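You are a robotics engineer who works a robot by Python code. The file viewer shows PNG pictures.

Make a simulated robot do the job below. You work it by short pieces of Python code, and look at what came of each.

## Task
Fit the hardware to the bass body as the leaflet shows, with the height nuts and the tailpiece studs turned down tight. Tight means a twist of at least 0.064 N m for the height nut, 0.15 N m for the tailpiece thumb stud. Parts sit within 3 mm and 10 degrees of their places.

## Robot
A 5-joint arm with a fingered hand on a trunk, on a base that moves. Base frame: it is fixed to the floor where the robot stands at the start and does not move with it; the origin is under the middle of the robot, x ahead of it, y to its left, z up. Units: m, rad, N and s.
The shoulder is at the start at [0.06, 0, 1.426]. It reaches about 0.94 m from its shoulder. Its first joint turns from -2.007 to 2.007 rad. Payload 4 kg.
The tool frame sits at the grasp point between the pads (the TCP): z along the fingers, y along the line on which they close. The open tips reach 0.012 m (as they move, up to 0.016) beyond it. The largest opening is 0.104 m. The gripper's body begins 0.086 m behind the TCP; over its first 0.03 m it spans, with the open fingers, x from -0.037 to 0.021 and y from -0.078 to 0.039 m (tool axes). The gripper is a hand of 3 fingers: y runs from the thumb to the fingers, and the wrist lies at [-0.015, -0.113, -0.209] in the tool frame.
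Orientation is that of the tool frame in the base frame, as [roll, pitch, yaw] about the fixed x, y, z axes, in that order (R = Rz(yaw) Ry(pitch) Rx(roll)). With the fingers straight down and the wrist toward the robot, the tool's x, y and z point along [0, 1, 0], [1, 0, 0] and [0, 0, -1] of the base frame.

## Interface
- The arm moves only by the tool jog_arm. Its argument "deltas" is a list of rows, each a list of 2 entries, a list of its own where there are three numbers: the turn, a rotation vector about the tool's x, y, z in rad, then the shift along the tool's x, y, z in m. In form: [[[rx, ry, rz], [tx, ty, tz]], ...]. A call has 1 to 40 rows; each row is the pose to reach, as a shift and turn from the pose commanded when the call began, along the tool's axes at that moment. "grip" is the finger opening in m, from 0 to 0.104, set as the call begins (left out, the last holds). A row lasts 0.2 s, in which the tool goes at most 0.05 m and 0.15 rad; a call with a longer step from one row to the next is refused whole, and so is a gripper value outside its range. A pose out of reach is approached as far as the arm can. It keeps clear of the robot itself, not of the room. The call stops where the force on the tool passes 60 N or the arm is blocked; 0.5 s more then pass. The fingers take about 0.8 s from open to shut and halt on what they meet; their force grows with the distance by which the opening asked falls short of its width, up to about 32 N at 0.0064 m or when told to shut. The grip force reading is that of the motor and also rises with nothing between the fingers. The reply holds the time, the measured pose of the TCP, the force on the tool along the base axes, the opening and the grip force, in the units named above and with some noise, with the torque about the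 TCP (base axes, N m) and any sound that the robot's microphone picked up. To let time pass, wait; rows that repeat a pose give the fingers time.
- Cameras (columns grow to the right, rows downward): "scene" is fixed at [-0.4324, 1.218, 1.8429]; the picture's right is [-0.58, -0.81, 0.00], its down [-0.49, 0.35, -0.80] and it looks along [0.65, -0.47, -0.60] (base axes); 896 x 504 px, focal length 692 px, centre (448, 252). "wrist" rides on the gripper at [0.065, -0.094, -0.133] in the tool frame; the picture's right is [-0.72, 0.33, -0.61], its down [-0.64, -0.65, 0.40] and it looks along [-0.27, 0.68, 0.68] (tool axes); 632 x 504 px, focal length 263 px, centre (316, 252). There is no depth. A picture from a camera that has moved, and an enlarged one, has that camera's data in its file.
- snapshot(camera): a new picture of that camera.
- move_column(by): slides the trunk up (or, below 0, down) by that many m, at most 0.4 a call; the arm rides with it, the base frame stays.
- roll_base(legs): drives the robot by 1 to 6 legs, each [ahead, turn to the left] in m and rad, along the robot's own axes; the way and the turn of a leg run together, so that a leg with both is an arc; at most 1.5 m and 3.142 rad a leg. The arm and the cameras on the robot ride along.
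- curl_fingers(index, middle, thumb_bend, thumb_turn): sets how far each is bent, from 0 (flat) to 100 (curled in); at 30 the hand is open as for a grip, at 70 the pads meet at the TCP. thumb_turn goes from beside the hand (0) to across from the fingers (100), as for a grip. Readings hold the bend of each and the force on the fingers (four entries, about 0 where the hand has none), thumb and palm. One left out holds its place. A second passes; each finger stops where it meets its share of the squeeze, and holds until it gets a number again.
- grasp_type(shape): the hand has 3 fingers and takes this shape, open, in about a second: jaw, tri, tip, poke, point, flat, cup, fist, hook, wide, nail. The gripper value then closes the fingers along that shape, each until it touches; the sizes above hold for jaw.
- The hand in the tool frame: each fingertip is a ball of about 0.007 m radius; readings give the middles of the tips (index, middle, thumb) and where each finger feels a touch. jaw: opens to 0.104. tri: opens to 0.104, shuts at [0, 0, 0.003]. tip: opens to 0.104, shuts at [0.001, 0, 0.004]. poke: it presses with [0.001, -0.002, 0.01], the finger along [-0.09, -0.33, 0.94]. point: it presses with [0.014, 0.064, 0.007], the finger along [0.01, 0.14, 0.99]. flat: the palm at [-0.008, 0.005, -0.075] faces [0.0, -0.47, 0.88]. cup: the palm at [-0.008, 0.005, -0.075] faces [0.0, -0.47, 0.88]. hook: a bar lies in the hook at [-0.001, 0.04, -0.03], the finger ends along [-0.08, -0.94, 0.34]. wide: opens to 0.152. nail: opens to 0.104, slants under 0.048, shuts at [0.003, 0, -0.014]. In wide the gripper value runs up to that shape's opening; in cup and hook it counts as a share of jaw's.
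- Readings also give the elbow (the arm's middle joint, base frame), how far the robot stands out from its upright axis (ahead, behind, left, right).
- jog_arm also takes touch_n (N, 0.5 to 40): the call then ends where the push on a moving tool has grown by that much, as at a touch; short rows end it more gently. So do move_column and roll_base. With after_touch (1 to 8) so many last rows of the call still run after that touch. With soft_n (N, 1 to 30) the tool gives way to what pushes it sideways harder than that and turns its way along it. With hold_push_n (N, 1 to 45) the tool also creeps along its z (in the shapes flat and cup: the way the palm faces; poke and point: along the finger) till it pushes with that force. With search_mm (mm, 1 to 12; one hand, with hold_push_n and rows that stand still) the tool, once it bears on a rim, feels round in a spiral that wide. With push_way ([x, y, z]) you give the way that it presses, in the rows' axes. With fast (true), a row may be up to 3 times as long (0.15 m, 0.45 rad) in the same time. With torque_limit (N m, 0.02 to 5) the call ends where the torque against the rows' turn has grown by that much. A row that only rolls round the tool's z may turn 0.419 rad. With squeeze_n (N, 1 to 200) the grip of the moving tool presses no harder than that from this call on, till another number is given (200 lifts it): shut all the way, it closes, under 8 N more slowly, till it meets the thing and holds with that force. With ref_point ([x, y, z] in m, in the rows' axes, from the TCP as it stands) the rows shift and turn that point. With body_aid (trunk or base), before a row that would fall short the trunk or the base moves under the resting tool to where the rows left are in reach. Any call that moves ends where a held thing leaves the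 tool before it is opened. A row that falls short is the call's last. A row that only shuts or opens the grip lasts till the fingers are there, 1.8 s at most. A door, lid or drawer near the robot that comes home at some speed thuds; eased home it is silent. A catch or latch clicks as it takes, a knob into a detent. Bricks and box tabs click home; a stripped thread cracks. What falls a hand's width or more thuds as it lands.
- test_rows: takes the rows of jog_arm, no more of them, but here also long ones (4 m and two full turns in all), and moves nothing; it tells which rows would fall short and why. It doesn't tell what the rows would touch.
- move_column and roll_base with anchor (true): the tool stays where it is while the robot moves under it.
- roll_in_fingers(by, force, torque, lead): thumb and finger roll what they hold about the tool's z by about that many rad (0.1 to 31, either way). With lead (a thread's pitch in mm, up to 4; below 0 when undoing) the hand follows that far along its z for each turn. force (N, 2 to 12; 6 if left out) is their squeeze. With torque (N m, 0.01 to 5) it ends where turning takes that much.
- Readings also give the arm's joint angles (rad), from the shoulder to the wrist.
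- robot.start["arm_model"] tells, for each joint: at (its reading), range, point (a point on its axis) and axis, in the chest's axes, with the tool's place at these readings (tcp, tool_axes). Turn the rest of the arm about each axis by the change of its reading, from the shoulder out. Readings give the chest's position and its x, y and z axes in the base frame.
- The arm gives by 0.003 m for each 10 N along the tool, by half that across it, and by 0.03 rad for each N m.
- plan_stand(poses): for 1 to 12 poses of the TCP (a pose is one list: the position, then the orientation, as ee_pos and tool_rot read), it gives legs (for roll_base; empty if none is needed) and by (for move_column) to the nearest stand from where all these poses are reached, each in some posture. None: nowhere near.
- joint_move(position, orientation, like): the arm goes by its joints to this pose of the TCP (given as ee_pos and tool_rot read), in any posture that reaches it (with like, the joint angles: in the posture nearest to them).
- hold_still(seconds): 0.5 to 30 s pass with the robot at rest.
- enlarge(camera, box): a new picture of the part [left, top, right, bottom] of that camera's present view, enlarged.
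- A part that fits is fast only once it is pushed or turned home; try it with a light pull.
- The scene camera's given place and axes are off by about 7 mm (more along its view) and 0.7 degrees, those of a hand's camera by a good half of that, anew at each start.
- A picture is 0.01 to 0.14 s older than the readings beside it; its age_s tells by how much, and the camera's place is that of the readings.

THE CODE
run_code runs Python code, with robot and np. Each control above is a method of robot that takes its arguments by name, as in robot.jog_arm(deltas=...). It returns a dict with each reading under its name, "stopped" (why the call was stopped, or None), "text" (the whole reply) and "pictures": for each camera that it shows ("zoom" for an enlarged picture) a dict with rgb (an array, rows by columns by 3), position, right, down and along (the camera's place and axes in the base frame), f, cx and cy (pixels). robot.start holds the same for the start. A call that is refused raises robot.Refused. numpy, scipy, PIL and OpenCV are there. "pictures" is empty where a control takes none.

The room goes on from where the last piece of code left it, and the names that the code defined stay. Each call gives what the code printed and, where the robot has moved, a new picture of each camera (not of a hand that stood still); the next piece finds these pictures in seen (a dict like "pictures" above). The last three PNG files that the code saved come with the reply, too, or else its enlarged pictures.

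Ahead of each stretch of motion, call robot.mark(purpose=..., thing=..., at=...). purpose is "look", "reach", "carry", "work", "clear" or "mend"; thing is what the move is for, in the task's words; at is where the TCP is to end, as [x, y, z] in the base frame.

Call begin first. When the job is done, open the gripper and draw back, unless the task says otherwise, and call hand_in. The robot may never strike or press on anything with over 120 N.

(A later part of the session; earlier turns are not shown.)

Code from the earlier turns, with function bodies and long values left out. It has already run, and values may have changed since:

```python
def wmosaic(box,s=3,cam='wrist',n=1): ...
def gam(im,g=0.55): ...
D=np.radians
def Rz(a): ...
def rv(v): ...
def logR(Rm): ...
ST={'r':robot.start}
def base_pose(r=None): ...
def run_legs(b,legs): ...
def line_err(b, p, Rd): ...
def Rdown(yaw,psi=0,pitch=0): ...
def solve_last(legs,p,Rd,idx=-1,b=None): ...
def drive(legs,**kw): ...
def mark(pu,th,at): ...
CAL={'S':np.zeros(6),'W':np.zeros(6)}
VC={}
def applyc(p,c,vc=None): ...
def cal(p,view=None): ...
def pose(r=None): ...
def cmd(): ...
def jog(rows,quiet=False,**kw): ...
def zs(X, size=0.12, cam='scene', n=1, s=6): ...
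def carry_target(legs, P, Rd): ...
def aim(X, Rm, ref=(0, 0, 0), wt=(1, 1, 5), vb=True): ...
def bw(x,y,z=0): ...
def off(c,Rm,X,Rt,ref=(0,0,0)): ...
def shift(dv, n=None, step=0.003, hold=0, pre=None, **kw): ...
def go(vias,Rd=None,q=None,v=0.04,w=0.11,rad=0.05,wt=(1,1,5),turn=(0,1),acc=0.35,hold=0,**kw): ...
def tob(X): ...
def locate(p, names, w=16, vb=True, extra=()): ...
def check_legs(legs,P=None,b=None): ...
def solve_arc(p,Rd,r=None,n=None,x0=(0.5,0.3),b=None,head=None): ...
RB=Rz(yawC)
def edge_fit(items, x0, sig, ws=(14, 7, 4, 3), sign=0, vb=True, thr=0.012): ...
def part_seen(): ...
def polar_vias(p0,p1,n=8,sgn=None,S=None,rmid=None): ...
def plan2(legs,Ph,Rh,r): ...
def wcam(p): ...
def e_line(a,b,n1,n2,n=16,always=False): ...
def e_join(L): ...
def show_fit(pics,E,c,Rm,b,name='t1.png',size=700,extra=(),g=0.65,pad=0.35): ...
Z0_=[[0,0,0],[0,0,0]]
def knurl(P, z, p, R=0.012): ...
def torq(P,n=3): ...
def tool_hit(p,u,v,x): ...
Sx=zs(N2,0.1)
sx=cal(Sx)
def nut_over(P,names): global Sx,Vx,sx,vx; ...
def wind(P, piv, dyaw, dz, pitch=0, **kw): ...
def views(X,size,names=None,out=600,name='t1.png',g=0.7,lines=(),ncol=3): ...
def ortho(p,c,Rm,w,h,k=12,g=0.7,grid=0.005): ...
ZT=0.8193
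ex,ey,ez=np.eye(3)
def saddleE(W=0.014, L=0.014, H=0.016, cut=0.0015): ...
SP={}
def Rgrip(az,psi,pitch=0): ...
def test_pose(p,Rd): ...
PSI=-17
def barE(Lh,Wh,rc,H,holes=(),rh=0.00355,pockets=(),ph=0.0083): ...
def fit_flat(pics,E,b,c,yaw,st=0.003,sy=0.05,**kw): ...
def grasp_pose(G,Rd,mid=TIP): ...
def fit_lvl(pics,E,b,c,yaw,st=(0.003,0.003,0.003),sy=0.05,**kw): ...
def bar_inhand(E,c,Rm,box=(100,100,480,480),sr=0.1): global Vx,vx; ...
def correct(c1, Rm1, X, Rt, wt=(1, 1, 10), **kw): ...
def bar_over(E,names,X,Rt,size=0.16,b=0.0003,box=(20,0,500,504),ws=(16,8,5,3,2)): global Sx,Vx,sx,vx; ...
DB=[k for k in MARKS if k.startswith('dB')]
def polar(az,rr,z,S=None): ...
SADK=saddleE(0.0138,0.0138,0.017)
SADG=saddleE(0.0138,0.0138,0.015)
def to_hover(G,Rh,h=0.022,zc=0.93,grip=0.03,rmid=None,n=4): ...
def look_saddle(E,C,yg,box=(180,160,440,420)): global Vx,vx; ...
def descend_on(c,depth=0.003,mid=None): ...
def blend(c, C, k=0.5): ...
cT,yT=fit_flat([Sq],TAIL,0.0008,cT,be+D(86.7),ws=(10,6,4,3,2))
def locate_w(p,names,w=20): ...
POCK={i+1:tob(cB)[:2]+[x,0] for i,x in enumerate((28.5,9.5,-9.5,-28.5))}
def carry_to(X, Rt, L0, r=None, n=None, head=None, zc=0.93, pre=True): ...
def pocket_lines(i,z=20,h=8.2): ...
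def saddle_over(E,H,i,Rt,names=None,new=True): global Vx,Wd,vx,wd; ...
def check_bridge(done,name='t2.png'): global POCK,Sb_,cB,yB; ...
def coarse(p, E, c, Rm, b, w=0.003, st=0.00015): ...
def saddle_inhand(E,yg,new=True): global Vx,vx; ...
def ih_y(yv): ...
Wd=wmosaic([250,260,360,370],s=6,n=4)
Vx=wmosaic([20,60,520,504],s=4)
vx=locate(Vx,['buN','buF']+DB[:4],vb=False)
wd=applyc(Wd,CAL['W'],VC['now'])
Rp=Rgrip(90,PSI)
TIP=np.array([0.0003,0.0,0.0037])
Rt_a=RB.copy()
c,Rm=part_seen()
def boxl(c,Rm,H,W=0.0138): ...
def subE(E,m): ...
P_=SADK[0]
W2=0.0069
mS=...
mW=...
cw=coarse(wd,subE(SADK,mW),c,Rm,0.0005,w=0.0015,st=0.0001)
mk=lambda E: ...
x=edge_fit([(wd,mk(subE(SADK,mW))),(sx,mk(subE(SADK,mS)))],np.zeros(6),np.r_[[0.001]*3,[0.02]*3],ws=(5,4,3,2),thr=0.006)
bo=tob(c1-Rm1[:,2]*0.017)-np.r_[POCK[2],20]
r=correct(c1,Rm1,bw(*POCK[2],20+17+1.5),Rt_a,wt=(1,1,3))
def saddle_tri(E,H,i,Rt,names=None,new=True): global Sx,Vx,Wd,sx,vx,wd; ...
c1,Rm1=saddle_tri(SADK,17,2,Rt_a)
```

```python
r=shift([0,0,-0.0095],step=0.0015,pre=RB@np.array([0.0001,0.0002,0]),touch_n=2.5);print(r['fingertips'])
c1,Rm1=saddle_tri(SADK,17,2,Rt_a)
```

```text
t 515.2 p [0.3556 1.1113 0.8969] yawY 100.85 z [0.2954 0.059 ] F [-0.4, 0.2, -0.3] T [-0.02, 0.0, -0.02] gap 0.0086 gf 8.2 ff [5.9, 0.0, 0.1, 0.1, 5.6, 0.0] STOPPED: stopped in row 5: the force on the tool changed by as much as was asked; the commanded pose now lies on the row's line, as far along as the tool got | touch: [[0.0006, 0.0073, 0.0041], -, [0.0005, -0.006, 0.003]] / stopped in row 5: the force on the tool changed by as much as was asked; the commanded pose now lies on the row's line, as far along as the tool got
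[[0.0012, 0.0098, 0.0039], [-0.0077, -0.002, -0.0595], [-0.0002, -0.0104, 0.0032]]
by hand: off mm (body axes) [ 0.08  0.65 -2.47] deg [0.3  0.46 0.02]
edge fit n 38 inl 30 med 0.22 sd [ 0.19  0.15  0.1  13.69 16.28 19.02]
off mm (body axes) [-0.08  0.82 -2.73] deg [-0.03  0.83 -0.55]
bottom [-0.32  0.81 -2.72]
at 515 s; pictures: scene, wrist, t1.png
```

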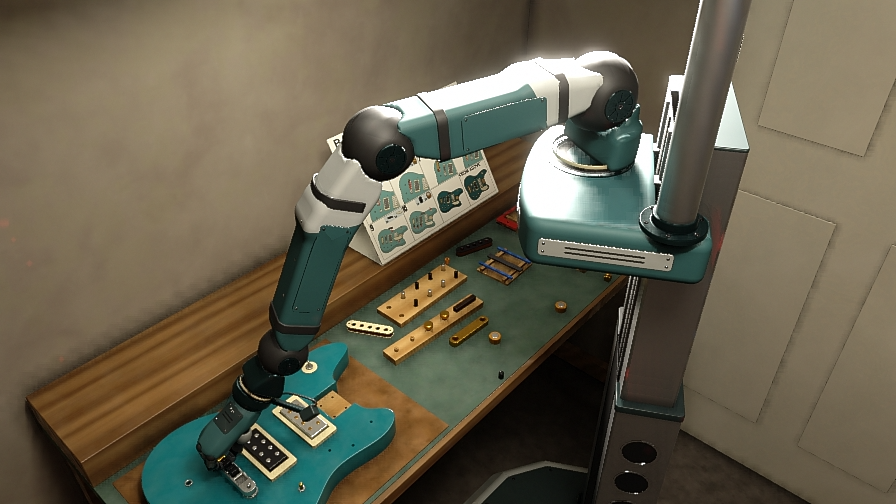

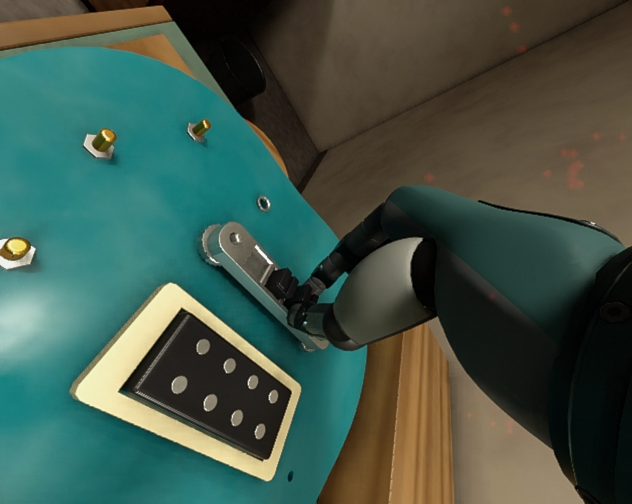

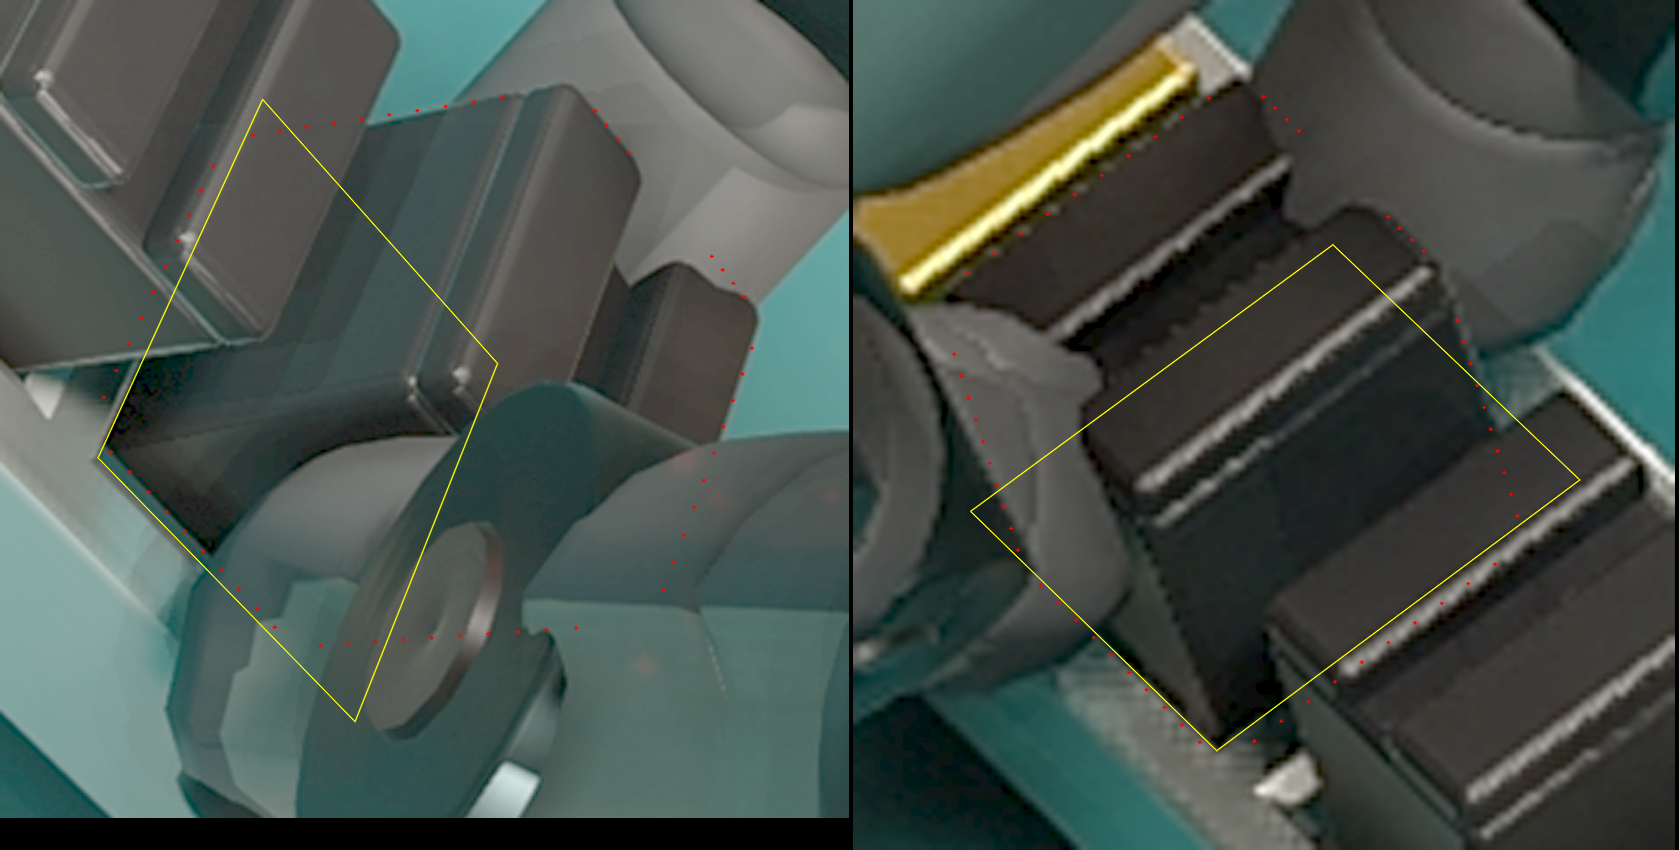

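```python
mark('clear','black saddle',bw(*POCK[2],70))
r=jog([Z0_]*1,grip=0.022,squeeze_n=200);print(r['fingertips'])
Sx=zs(bw(*POCK[2],28),0.08,n=3);sx=cal(Sx)
show_fit([sx],SADK,bw(*POCK[2],31),Rt_a,0.0005,extra=[boxl(bw(*POCK[j],31),Rt_a,0.017,0.0132)[0] for j in(2,3)],size=800,pad=0.2,g=0.55)
```

```text
t 516.5 p [0.3557 1.1114 0.897 ] yawY 100.85 z [0.2954 0.059 ] F [-0.4, 0.4, -0.3] T [0.02, 0.01, -0.01] gap 0.0233 gf 0.0 ff [0.1, 0.0, 0.1, 0.0, 0.1, 0.0] | mean force: [0.21, 0.15, -0.01]
[[0.0001, 0.0184, 0.0049], [-0.009, -0.0029, -0.0504], [0.0005, -0.0181, 0.0027]]
at 516 s; pictures: scene, wrist, t1.png
```

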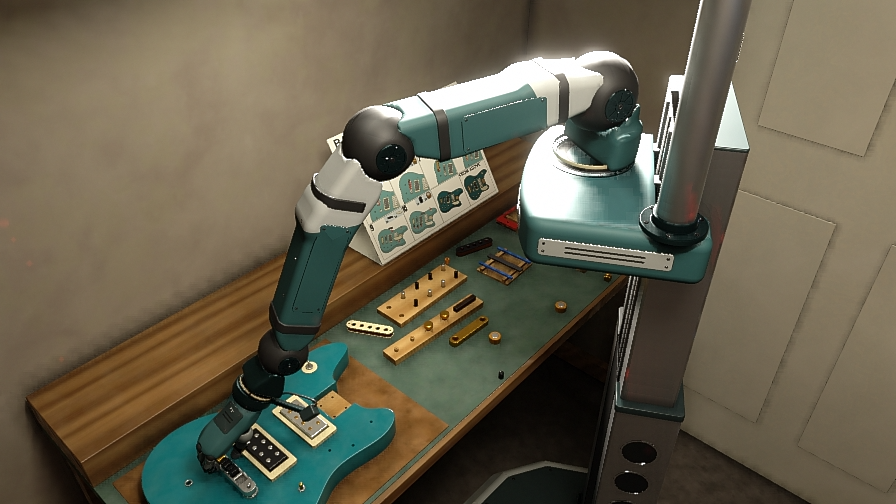

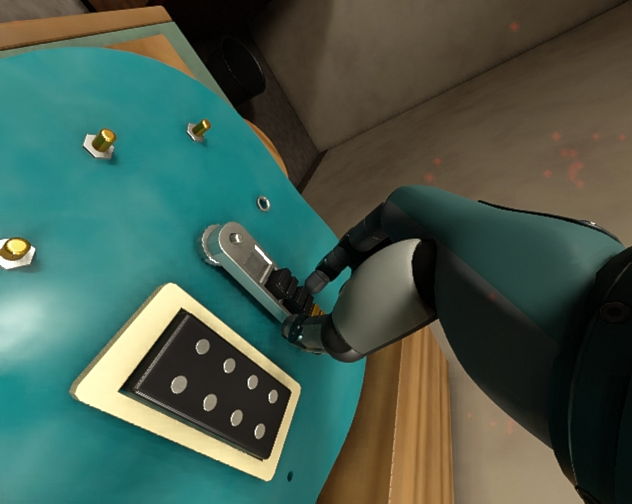

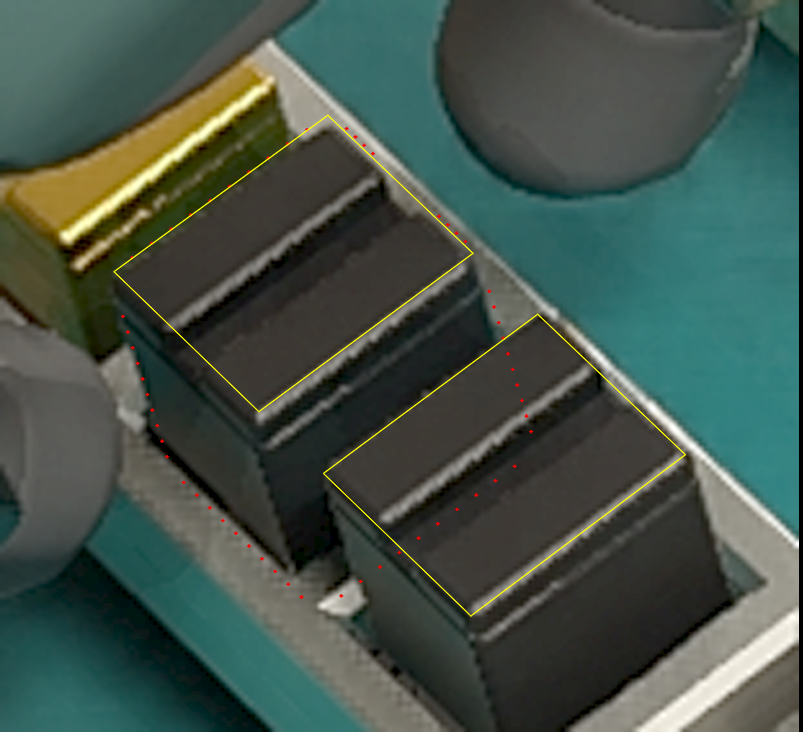

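```python
Cg,yg=SP['g1'];Cg=np.r_[Cg[:2],ZT+0.015];Rh=Rdown(yg,D(PSI));Ph=Cg+[0,0,0.03]
L=solve_last([[-0.39,0.0]],Ph,Rh);p0,Rc=cmd();check_legs(L,p0)
mark('reach','gold saddle',Cg)
r=go([p0+[0,0,0.04]],v=0.02)
r=drive(L);print(line_err(base_pose(),Ph,Rh))
r=to_hover(Cg-[0,0,0.003],Rh,grip=0.028,n=6)
c,y=look_saddle(SADG,Cg,yg)
```

```text
legs [[-0.39, 0.0]] err [-0.]
base nl [-0.0499  0.1973] head 28.9 r 0.455 q1 -47.6
  clear {'legL': 0.434, 'legR': 0.288, 'wall': 0.237, 'edge': 0.106, 'stool': 0.686}
  hand nl [[0.61, 0.99], [0.53, 0.95], [0.44, 0.9], [0.36, 0.85], [0.27, 0.8]]
t 517.7 p [0.3572 1.1118 0.936 ] yawY 100.85 z [0.2954 0.059 ] F [-0.4, -0.4, 0.1] T [0.04, -0.01, -0.01] gap 0.0234 gf 0.0 ff [0.0, 0.0, 0.0, 0.0, 0.0, 0.0] | 
t 520.5 p [0.0733 0.8489 0.9362] yawY 100.96 z [0.2948 0.0623] F [-0.3, -0.4, -0.1] T [0.01, -0.03, 0.02] gap 0.0234 gf 0.0 ff [0.0, 0.0, 0.1, 0.0, 0.0, 0.0] | 
  base [-0.092   0.1825  0.7476] [-0.0454  0.1993] 28.90431612744625
-0.0032980778640527494
resid deg [-0.18  0.02 -0.  ]
t 525.7 p [0.4001 0.1849 0.8569] yawY 16.62 z [ 0.0834 -0.2815] F [-1.1, -0.7, 0.0] T [0.03, 0.03, 0.0] gap 0.0285 gf 0.0 ff [0.1, 0.0, 0.0, 0.0, 0.1, 0.0] | 
edge fit n 57 inl 56 med 0.16 sd [0.32 0.18 0.36 8.99]
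seen - known [ 1.84 -2.08 -1.  ] yaw -0.39 in tool [ 3.06  2.49 23.73] tool yaw - groove 0.24
at 526 s; pictures: scene, wrist, t1.png
```

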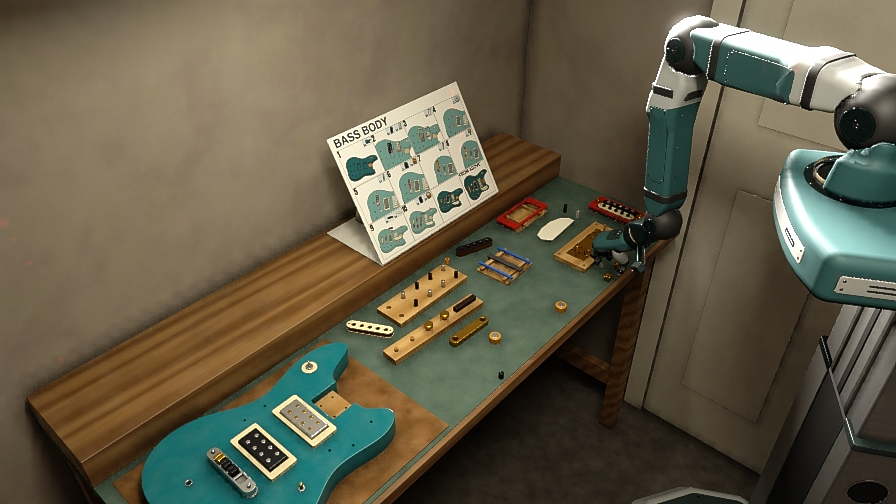

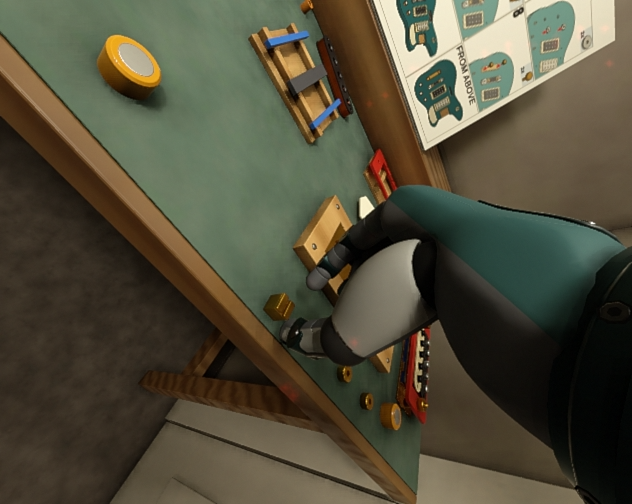

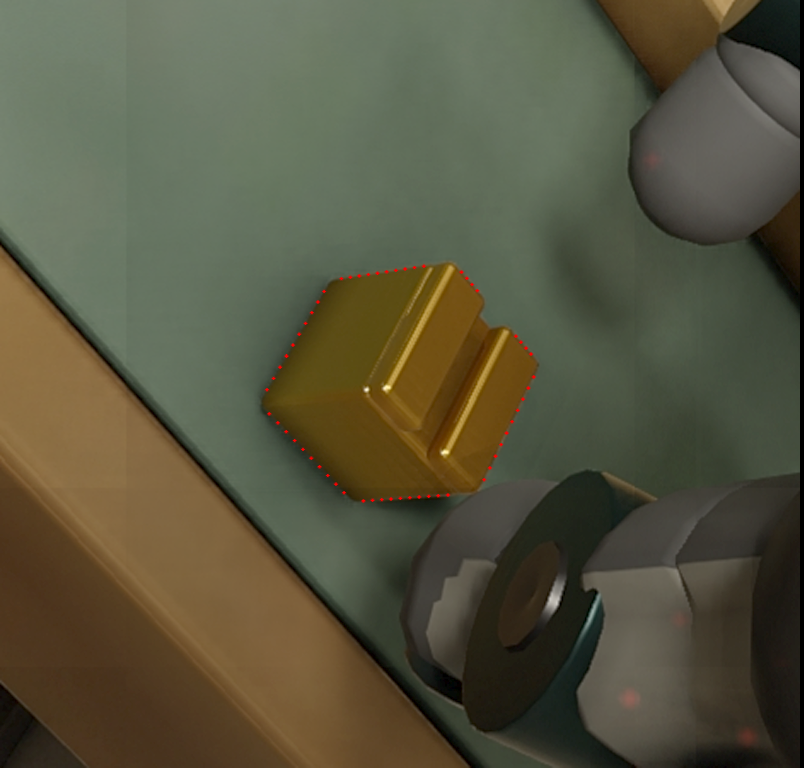

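```python
cc=blend(c,Cg,1.2);r=descend_on(cc,depth=0.0030)
r=jog([Z0_]*4,grip=0.0,squeeze_n=8);print(r['fingertips'])
mark('carry','gold saddle',bw(*POCK[4],31))
r=shift([0,0,0.022],n=3)
c1,Rm1=saddle_inhand(SADG,y)
```

```text
descend [  2.18  -1.75 -21.76]
t 526.8 p [0.4044 0.1832 0.8354] yawY 16.54 z [ 0.0822 -0.2819] F [0.0, -0.4, 0.7] T [0.03, 0.0, -0.01] gap 0.0285 gf 0.0 ff [0.1, 0.1, 0.1, 0.0, 0.0, 0.0] | 
t 529.1 p [0.4044 0.1832 0.8355] yawY 16.54 z [ 0.0822 -0.2819] F [0.1, -0.4, 0.8] T [-0.01, -0.02, 0.01] gap 0.0120 gf 8.1 ff [6.1, 0.0, 0.0, 0.0, 6.2, 0.0] | mean force: [0.0, 0.04, 0.21] / touch: [[0.0005, 0.0089, 0.003], -, [0.0007, -0.0058, 0.0025]]
[[0.0009, 0.0133, 0.004], [-0.0092, -0.0026, -0.0565], [-0.0007, -0.0123, 0.0032]]
t 530.2 p [0.4053 0.1827 0.8579] yawY 16.54 z [ 0.0822 -0.2819] F [-0.5, 0.2, -1.1] T [0.01, -0.02, 0.01] gap 0.0119 gf 8.1 ff [6.3, 0.0, 0.0, 0.1, 6.2, 0.0] | touch: [[0.0012, 0.0083, 0.0033], -, [0.0009, -0.006, 0.0029]]
edge fit n 37 inl 36 med 0.21 sd [ 0.43  0.23  0.38 13.61 15.61 12.73]
in hand (seen) mm [0.59 2.41 2.25] [13.33 12.94 86.53] lag mm [ 0.55  1.09 -0.27]
tilt deg [ 0.203  -0.8001]
at 530 s; pictures: scene, wrist, t1.png
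```

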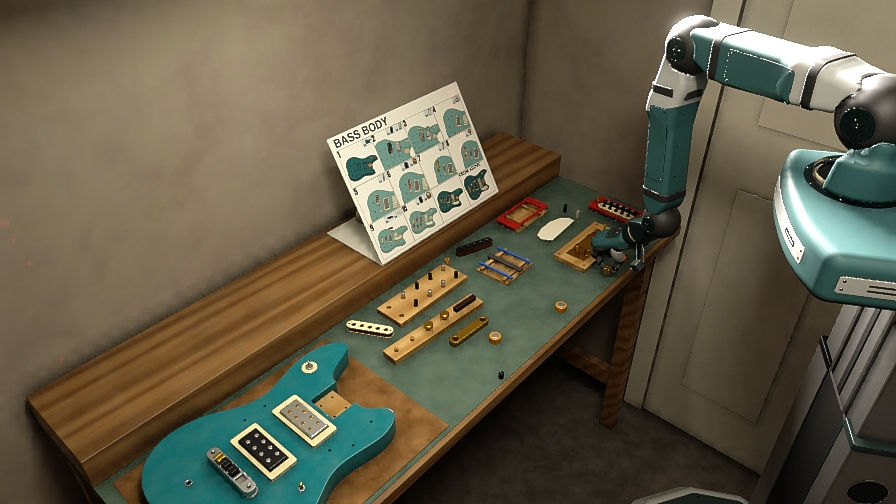

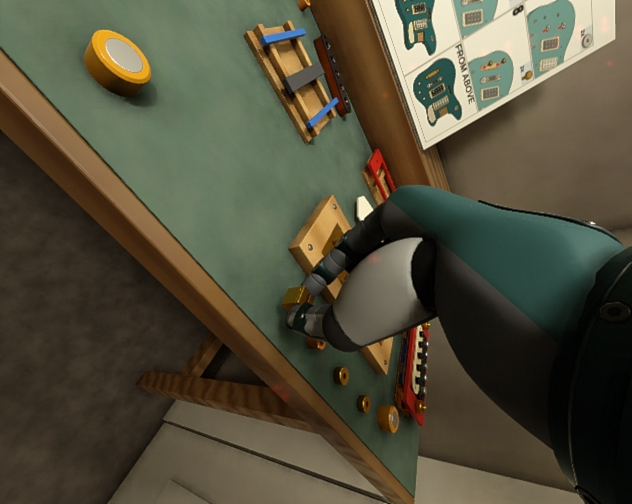

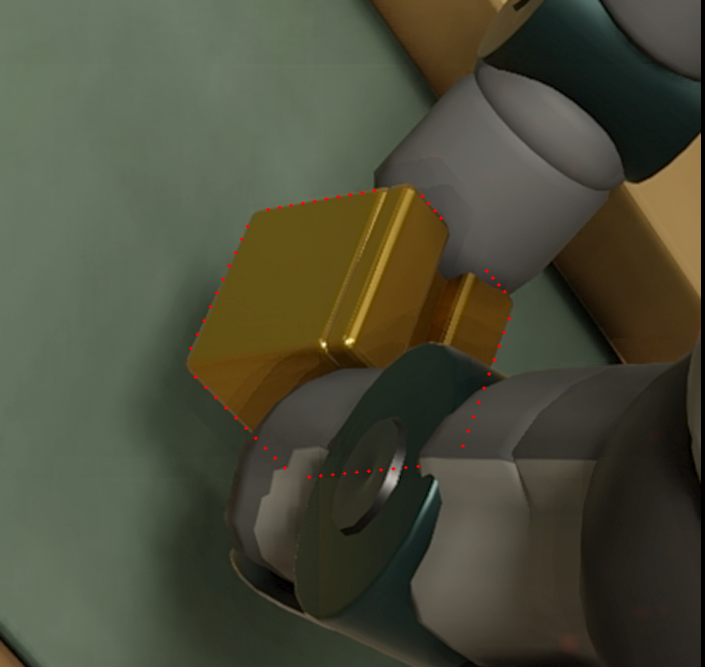

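```python
ih_y(0.0019)
X4=bw(*POCK[4],20+15+4);t,Q=ST['ih'];Rp_=Rt_a@Q.T;Pp=X4-Rp_@t;print(np.degrees(logR(Rp_@Rp.T)))
L=solve_last([[0.38,0.0]],Pp,Rp_);p0,Rc=cmd()
pc,Rc_=carry_target(L,np.r_[Pp[:2],0.935],Rp_);check_legs(L,pc)
up=np.r_[p0[:2],0.93]
r=go([up]+list(polar_vias(up,pc,6)),Rd=Rc_,rad=0.04,v=0.04,w=0.11)
r=drive(L);print(line_err(base_pose(),Pp,Rp_))
p,q=aim(X4,Rt_a,wt=(1,1,3))
r=go([p+[0,0,0.015],p],q=q,rad=0.008,v=0.02)
c1,Rm1=saddle_tri(SADG,15,4,Rt_a)
```

```text
in hand [0.93 1.9  1.53]
[ 0.6038  0.3046 -2.7232]
legs [[0.353, 0.0]] err [0.]
base nl [0.2633 0.3706] head 28.9 r 0.645 q1 37.4
  clear {'legL': 0.455, 'legR': 0.288, 'wall': 0.24, 'edge': 0.134, 'stool': 0.709}
  hand nl [[0.27, 0.82], [0.34, 0.86], [0.42, 0.91], [0.5, 0.95], [0.57, 0.99]]
t 535.6 p [0.0611 0.8615 0.9358] yawY 101.13 z [0.2802 0.0669] F [-0.2, 0.0, 0.2] T [0.03, -0.02, 0.0] gap 0.0123 gf 8.2 ff [6.4, 0.0, 0.0, 0.1, 6.3, 0.1] | touch: [[0.0003, 0.0074, 0.0034], -, [0.0015, -0.0065, 0.0032]]
t 538.5 p [0.3269 1.1016 0.9352] yawY 100.78 z [0.2811 0.0681] F [0.1, 0.5, -0.9] T [-0.04, 0.01, 0.02] gap 0.0124 gf 7.6 ff [6.8, 0.0, 0.1, 0.0, 6.6, 0.0] | touch: [[0.0013, 0.0082, 0.0035], -, [0.0012, -0.0064, 0.0037]]
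  base [0.1699 0.4249 0.7425] [0.2672 0.3715] 28.608310723291833
0.0035344555681730144
aim [0.3194 1.1    0.9051] resid deg [0.04 0.23 0.02]
t 539.7 p [0.3193 1.0993 0.9053] yawY 101.32 z [0.2789 0.0685] F [-0.5, 0.5, -0.7] T [0.02, 0.01, 0.04] gap 0.0124 gf 8.3 ff [6.7, 0.0, 0.0, 0.0, 6.7, 0.0] | touch: [[0.0005, 0.0081, 0.0019], -, [0.0011, -0.0058, 0.0034]]
by hand: off mm (body axes) [ 0.07 -1.61  4.01] deg [0.05 0.27 0.08]
edge fit n 53 inl 47 med 0.28 sd [ 0.15  0.13  0.1  12.65 13.59 12.1 ]
off mm (body axes) [ 0.33 -1.1   3.85] deg [-0.44 -0.22 -2.35]
bottom [ 0.38 -1.22  3.85]
at 540 s; pictures: scene, wrist, t1.png
```

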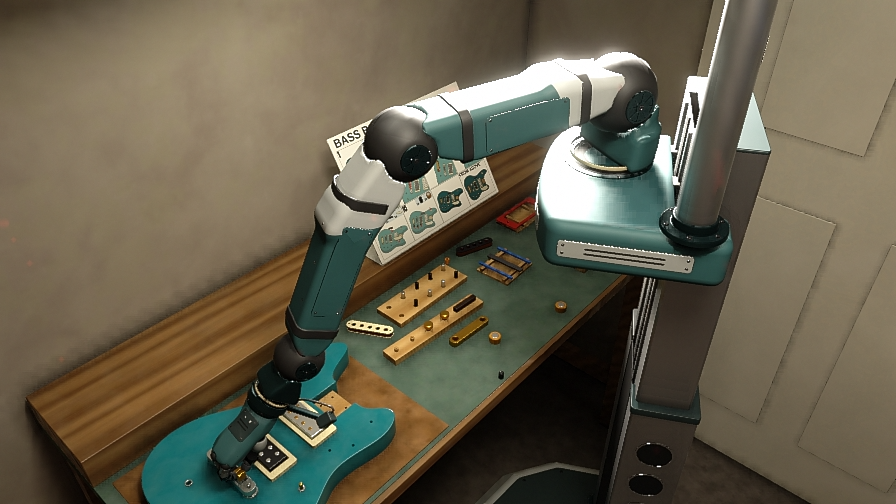

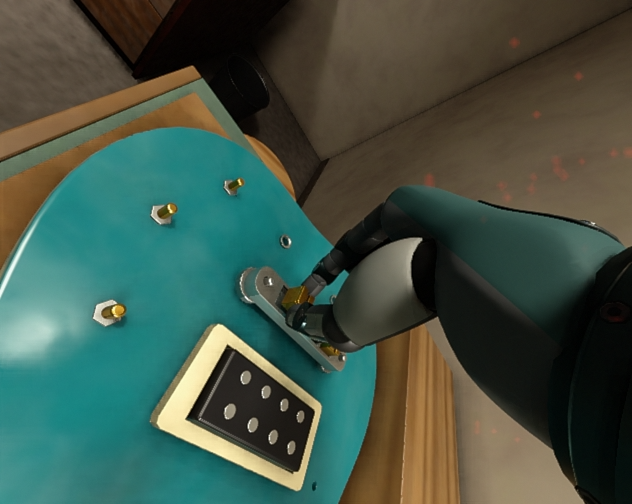

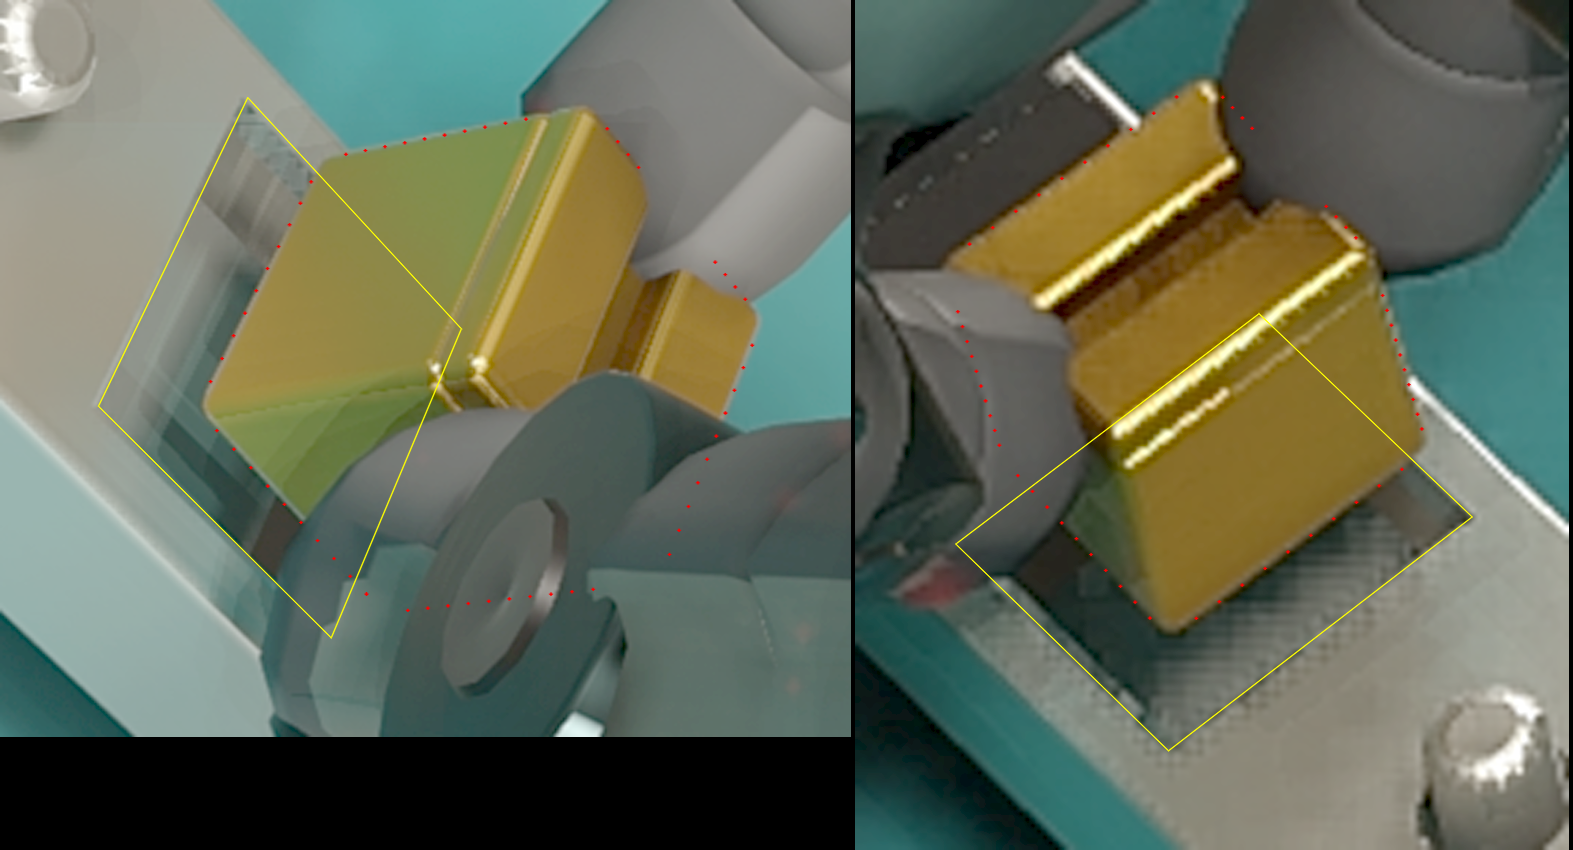

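```python
r=correct(c1,Rm1,bw(POCK[4][0]-0.1,POCK[4][1]-0.3,20+15+1.5),Rt_a,wt=(1,1,1.5))
r=shift([0,0,-0.0095],step=0.0015,touch_n=2.5);print(r['fingertips'])
c1,Rm1=saddle_tri(SADG,15,4,Rt_a)
```

```text
move mm [-0.4   0.81 -2.34] resid deg [-0.68 -1.58 -0.62]
t 540.2 p [0.3203 1.1002 0.9031] yawY 102.98 z [0.2975 0.0803] F [0.5, 0.9, 0.0] T [0.01, 0.01, 0.03] gap 0.0124 gf 8.3 ff [6.6, 0.1, 0.0, 0.0, 6.7, 0.0] | touch: [[0.0012, 0.0081, 0.0029], -, [0.0013, -0.0067, 0.0031]]
t 542.6 p [0.3178 1.1001 0.8947] yawY 102.98 z [0.2975 0.0803] F [0.8, 0.6, 1.1] T [0.02, 0.02, 0.01] gap 0.0125 gf 7.8 ff [8.0, 0.0, 0.0, 0.0, 6.8, 0.0] STOPPED: stopped in row 7: the force on the tool changed by as much as was asked; the commanded pose now lies on the row's line, as far along as the tool got | touch: [[0.0008, 0.0096, 0.0042], -, [0.0003, -0.0068, 0.0026]] / stopped in row 7: the force on the tool changed by as much as was asked; the commanded pose now lies on the row's line, as far along as the tool got
[[0.0013, 0.0128, 0.0031], [-0.0087, -0.0017, -0.0576], [0.0003, -0.011, 0.0027]]
by hand: off mm (body axes) [-0.73  0.2  -6.36] deg [-0.46 -1.51 -0.76]
edge fit n 30 inl 27 med 0.32 sd [ 0.18  0.15  0.12 19.05 15.93 18.06]
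off mm (body axes) [-0.78 -0.06 -6.14] deg [-0.05 -1.74 -1.12]
bottom [-0.32 -0.08 -6.13]
at 543 s; pictures: scene, wrist, t1.png
```

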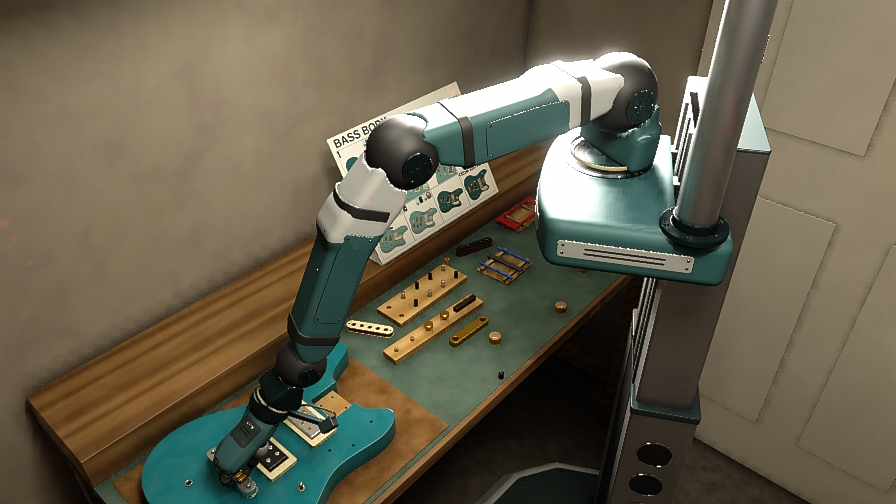

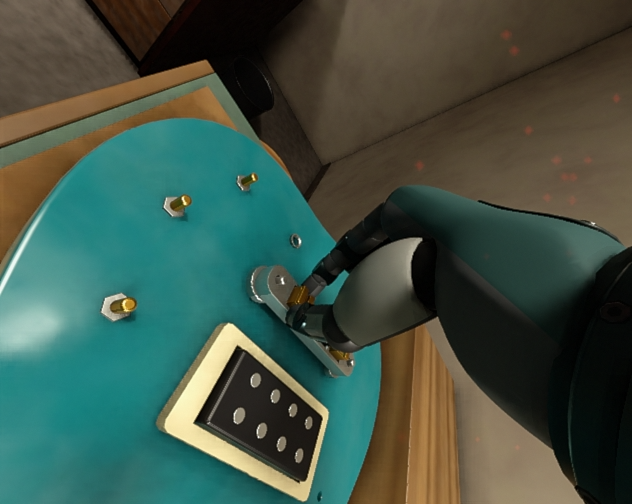

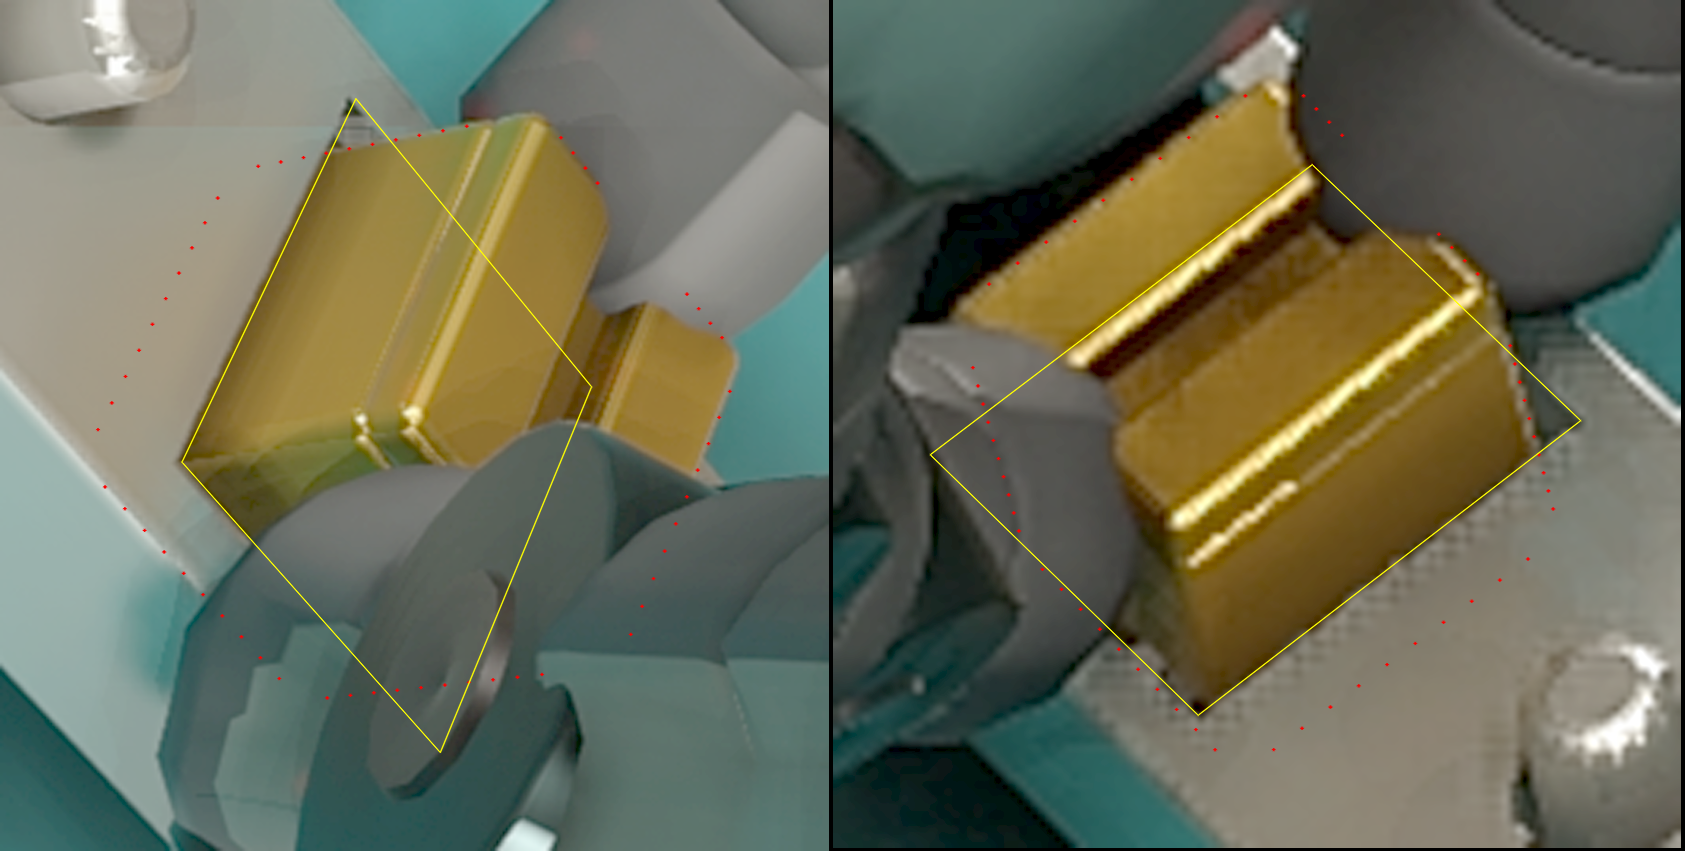

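```python
mark('clear','gold saddle',bw(*POCK[4],70))
r=jog([Z0_]*1,grip=0.022,squeeze_n=200)
Rh=Rdown(yT-np.pi/2,D(PSI));Ph=cT+[0,0,0.03];Pp=bw(0,118,30);p0,Rc=cmd()
for rr in (0.36,0.40,0.45):
    L=solve_arc(Ph,Rh,r=rr,x0=(-0.35,-2.2));check_legs(L,p0);b1_=run_legs(base_pose(),L)
    L2=solve_arc(Pp,Rp,r=0.64,x0=(0.35,1.5),b=b1_);check_legs(L2,b=b1_)
```

```text
t 543.9 p [0.3193 1.1006 0.8942] yawY 102.98 z [0.2975 0.0803] F [1.1, 0.5, 0.5] T [0.02, 0.03, 0.04] gap 0.0226 gf 0.1 ff [0.1, 0.0, 0.0, 0.0, 0.0, 0.1] | mean force: [0.27, 0.13, 0.44]
legs [[-0.459, -4.29]] [ 0. -0.]
base nl [0.2811 0.5509] head 142.8 r 0.36 q1 -167.7
  clear {'legL': 0.273, 'legR': 0.296, 'wall': 0.399, 'edge': -0.087, 'stool': 0.528}
  hand nl [[0.57, 0.99], [0.85, 0.4], [0.46, -0.12], [-0.18, -0.03], [-0.41, 0.58]]
legs [[-0.191, -0.694]] [0. 0.]
base nl [0.3828 0.394 ] head 103.1 r 0.64 q1 -34.5
  clear {'legL': 0.278, 'legR': 0.293, 'wall': 0.434, 'edge': -0.144, 'stool': 0.532}
legs [[-0.465, -4.002]] [0. 0.]
base nl [0.253  0.5825] head 159.3 r 0.4 q1 175.8
  clear {'legL': 0.257, 'legR': 0.295, 'wall': 0.398, 'edge': -0.051, 'stool': 0.512}
  hand nl [[0.57, 0.99], [0.84, 0.45], [0.53, -0.07], [-0.07, -0.09], [-0.42, 0.41]]
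legs [[-0.235, -1.413]] [-0.  0.]
base nl [0.3571 0.3937] head 78.4 r 0.64 q1 -9.8
  clear {'legL': 0.257, 'legR': 0.297, 'wall': 0.434, 'edge': -0.126, 'stool': 0.512}
legs [[-0.491, -3.696]] [0. 0.]
base nl [0.2113 0.6211] head 176.9 r 0.45 q1 158.3
  clear {'legL': 0.24, 'legR': 0.295, 'wall': 0.396, 'edge': 0.019, 'stool': 0.493}
  hand nl [[0.57, 0.99], [0.83, 0.5], [0.59, -0.01], [0.04, -0.11], [-0.38, 0.26]]
legs [[0.673, 4.321]] [0. 0.]
base nl [0.3433 0.3983] head 64.4 r 0.64 q1 4.1
  clear {'legL': 0.24, 'legR': 0.252, 'wall': 0.35, 'edge': -0.025, 'stool': 0.493}
at 544 s; pictures: scene, wrist
```

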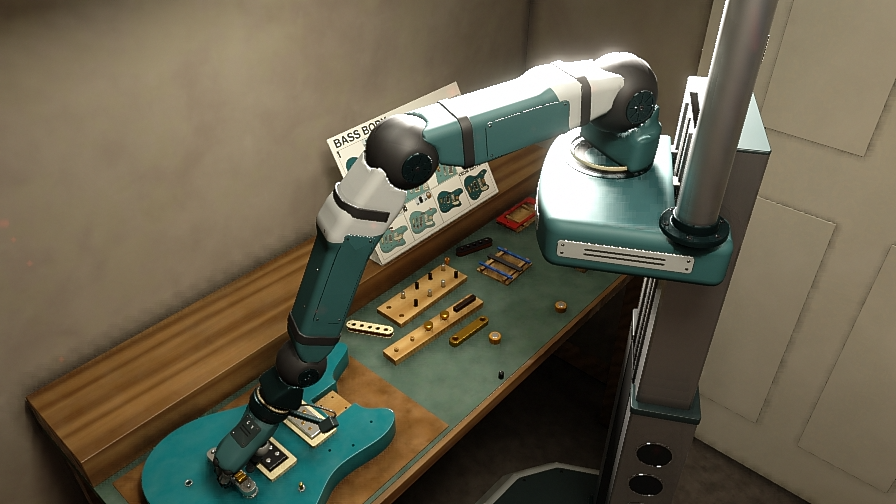

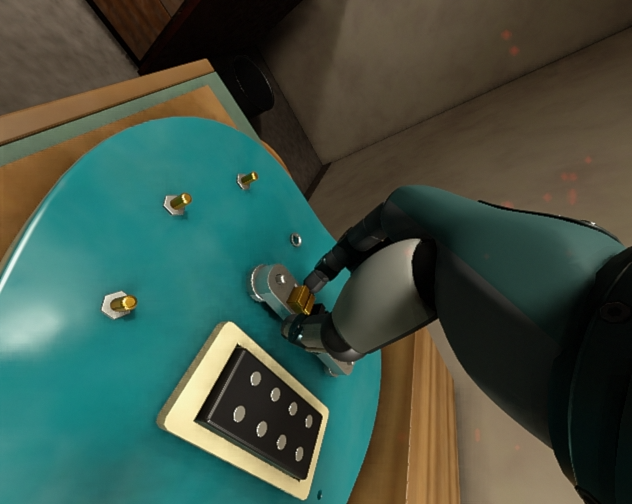

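```python
L=plan2([[-0.05,D(-100)],[-0.3,D(0)]],Ph,Rh,0.40)
pc,Rc_=carry_target(L,np.r_[Ph[:2],0.94],Rh);check_legs(L,pc);b1_=run_legs(base_pose(),L)
L2=solve_arc(Pp,Rp,r=0.64,x0=(0.35,1.0),b=b1_);check_legs(L2,b=b1_)
```

```text
legs [[0.01, -1.745], [-0.308, 0.0]] [0. 0.]
base nl [0.1777 0.6605] head -71.4 r 0.4 q1 46.6
  clear {'legL': 0.222, 'legR': 0.291, 'wall': 0.408, 'edge': 0.03, 'stool': 0.471}
  hand nl [[0.42, 0.79], [0.59, 0.68], [0.69, 0.52], [0.72, 0.33], [0.66, 0.14], [0.66, 0.14], [0.63, 0.22], [0.61, 0.29], [0.58, 0.36], [0.56, 0.44]]
legs [[0.23, 0.694]] [-0.  0.]
base nl [0.3181 0.4839] head -31.7 r 0.64 q1 100.2
  clear {'legL': 0.222, 'legR': 0.393, 'wall': 0.524, 'edge': 0.072, 'stool': 0.471}
at 544 s; pictures: none, as the robot has not moved
```

```python
L=solve_last([[-0.06,D(-102)],[-0.3,0.0]],Ph,Rh)
pc,Rc_=carry_target(L,np.r_[Ph[:2],0.94],Rh);check_legs(L,pc);b1_=run_legs(base_pose(),L)
L2=solve_arc(Pp,Rp,r=0.64,x0=(0.35,1.0),b=b1_);check_legs(L2,b=b1_)
```

```text
legs [[-0.06, -1.78], [-0.304, 0.0]] err [0.]
base nl [0.1324 0.6827] head -73.4 r 0.452 q1 48.6
  clear {'legL': 0.231, 'legR': 0.296, 'wall': 0.408, 'edge': 0.084, 'stool': 0.473}
  hand nl [[0.42, 0.84], [0.59, 0.73], [0.7, 0.55], [0.72, 0.34], [0.65, 0.14], [0.65, 0.14], [0.63, 0.22], [0.6, 0.29], [0.58, 0.36], [0.56, 0.44]]
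legs [[0.284, 0.866]] [-0. -0.]
base nl [0.3143 0.4766] head -23.8 r 0.64 q1 92.3
  clear {'legL': 0.231, 'legR': 0.386, 'wall': 0.517, 'edge': 0.096, 'stool': 0.473}
at 544 s; pictures: none, as the robot has not moved
```

```python
mark('reach','tailpiece',cT)
r=go([p0+[0,0,0.04],pc],Rd=Rc_,rad=0.03,turn=(0.15,1),grip=None) if False else go([p0+[0,0,0.04],pc],Rd=Rc_,rad=0.03,turn=(0.15,1))
r=drive(L);print(line_err(base_pose(),Ph,Rh))
G=cT.copy();G[2]=ZT+0.0100
r=to_hover(G,Rh,h=0.03,grip=0.034);print(r['fingertips'])
check_bridge({1:15,2:17,3:17,4:15})
TAIL=barE(0.0548,0.0108,0.009,0.014,holes=(0.042,-0.042),rh=0.0068)
Vx=wmosaic([100,60,480,480],s=4);vx=cal(Vx)
c,y=fit_lvl([vx],TAIL,0.0012,cT,yT,st=(0.003,0.003,0.001),ws=(14,7,4,3,2));print(c-cT,np.degrees(y-yT))
pp,RR=pose();print('tips mid - top centre, in part axes',Rz(y).T@(pp+RR@TIP-c),np.degrees(np.arctan2(RR[1,1],RR[0,1])-(y-np.pi/2)))
show_fit([vx],TAIL,c,Rz(y),0.0012,size=900,pad=0.2)
```

```text
t 546.2 p [0.2078 0.9179 0.9398] yawY 112.63 z [0.2712 0.1176] F [0.4, 0.3, -0.2] T [0.01, -0.01, 0.0] gap 0.0229 gf 0.0 ff [0.1, 0.0, 0.0, 0.0, 0.1, 0.0] | 
t 553.0 p [0.4357 0.556  0.9393] yawY 10.88 z [ 0.0576 -0.2869] F [-0.3, 0.0, 0.6] T [0.0, 0.01, 0.02] gap 0.0229 gf 0.1 ff [0.0, 0.0, 0.0, 0.1, 0.1, 0.0] | 
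  base [-0.0396  0.6917 -1.0314] [0.1281 0.6809] -73.02690349956336
0.0031788285400950744
resid deg [ 0.43 -0.07  0.  ]
t 554.2 p [0.4374 0.5585 0.8642] yawY 10.66 z [ 0.0529 -0.283 ] F [-0.1, -0.5, 0.1] T [-0.04, 0.0, 0.01] gap 0.0344 gf 0.0 ff [0.0, 0.1, 0.0, 0.1, 0.0, 0.0] | 
[[0.0002, 0.0242, 0.0044], [-0.009, -0.0033, -0.0471], [-0.0001, -0.0252, 0.0027]]
edge fit n 180 inl 161 med 0.28 sd [0.06 0.03 1.02]
bridge [-0.1688 62.5036 20.    ] 0.05194088754188408
edge fit n 83 inl 73 med 0.22 sd [0.17 0.11 0.25 1.25]
[ 0.0018 -0.0011  0.0001] -0.22990715579056514
tips mid - top centre, in part axes [0.0004 0.0004 0.0276] 0.17451034146801275
at 554 s; pictures: scene, wrist, t2.png, t1.png
```

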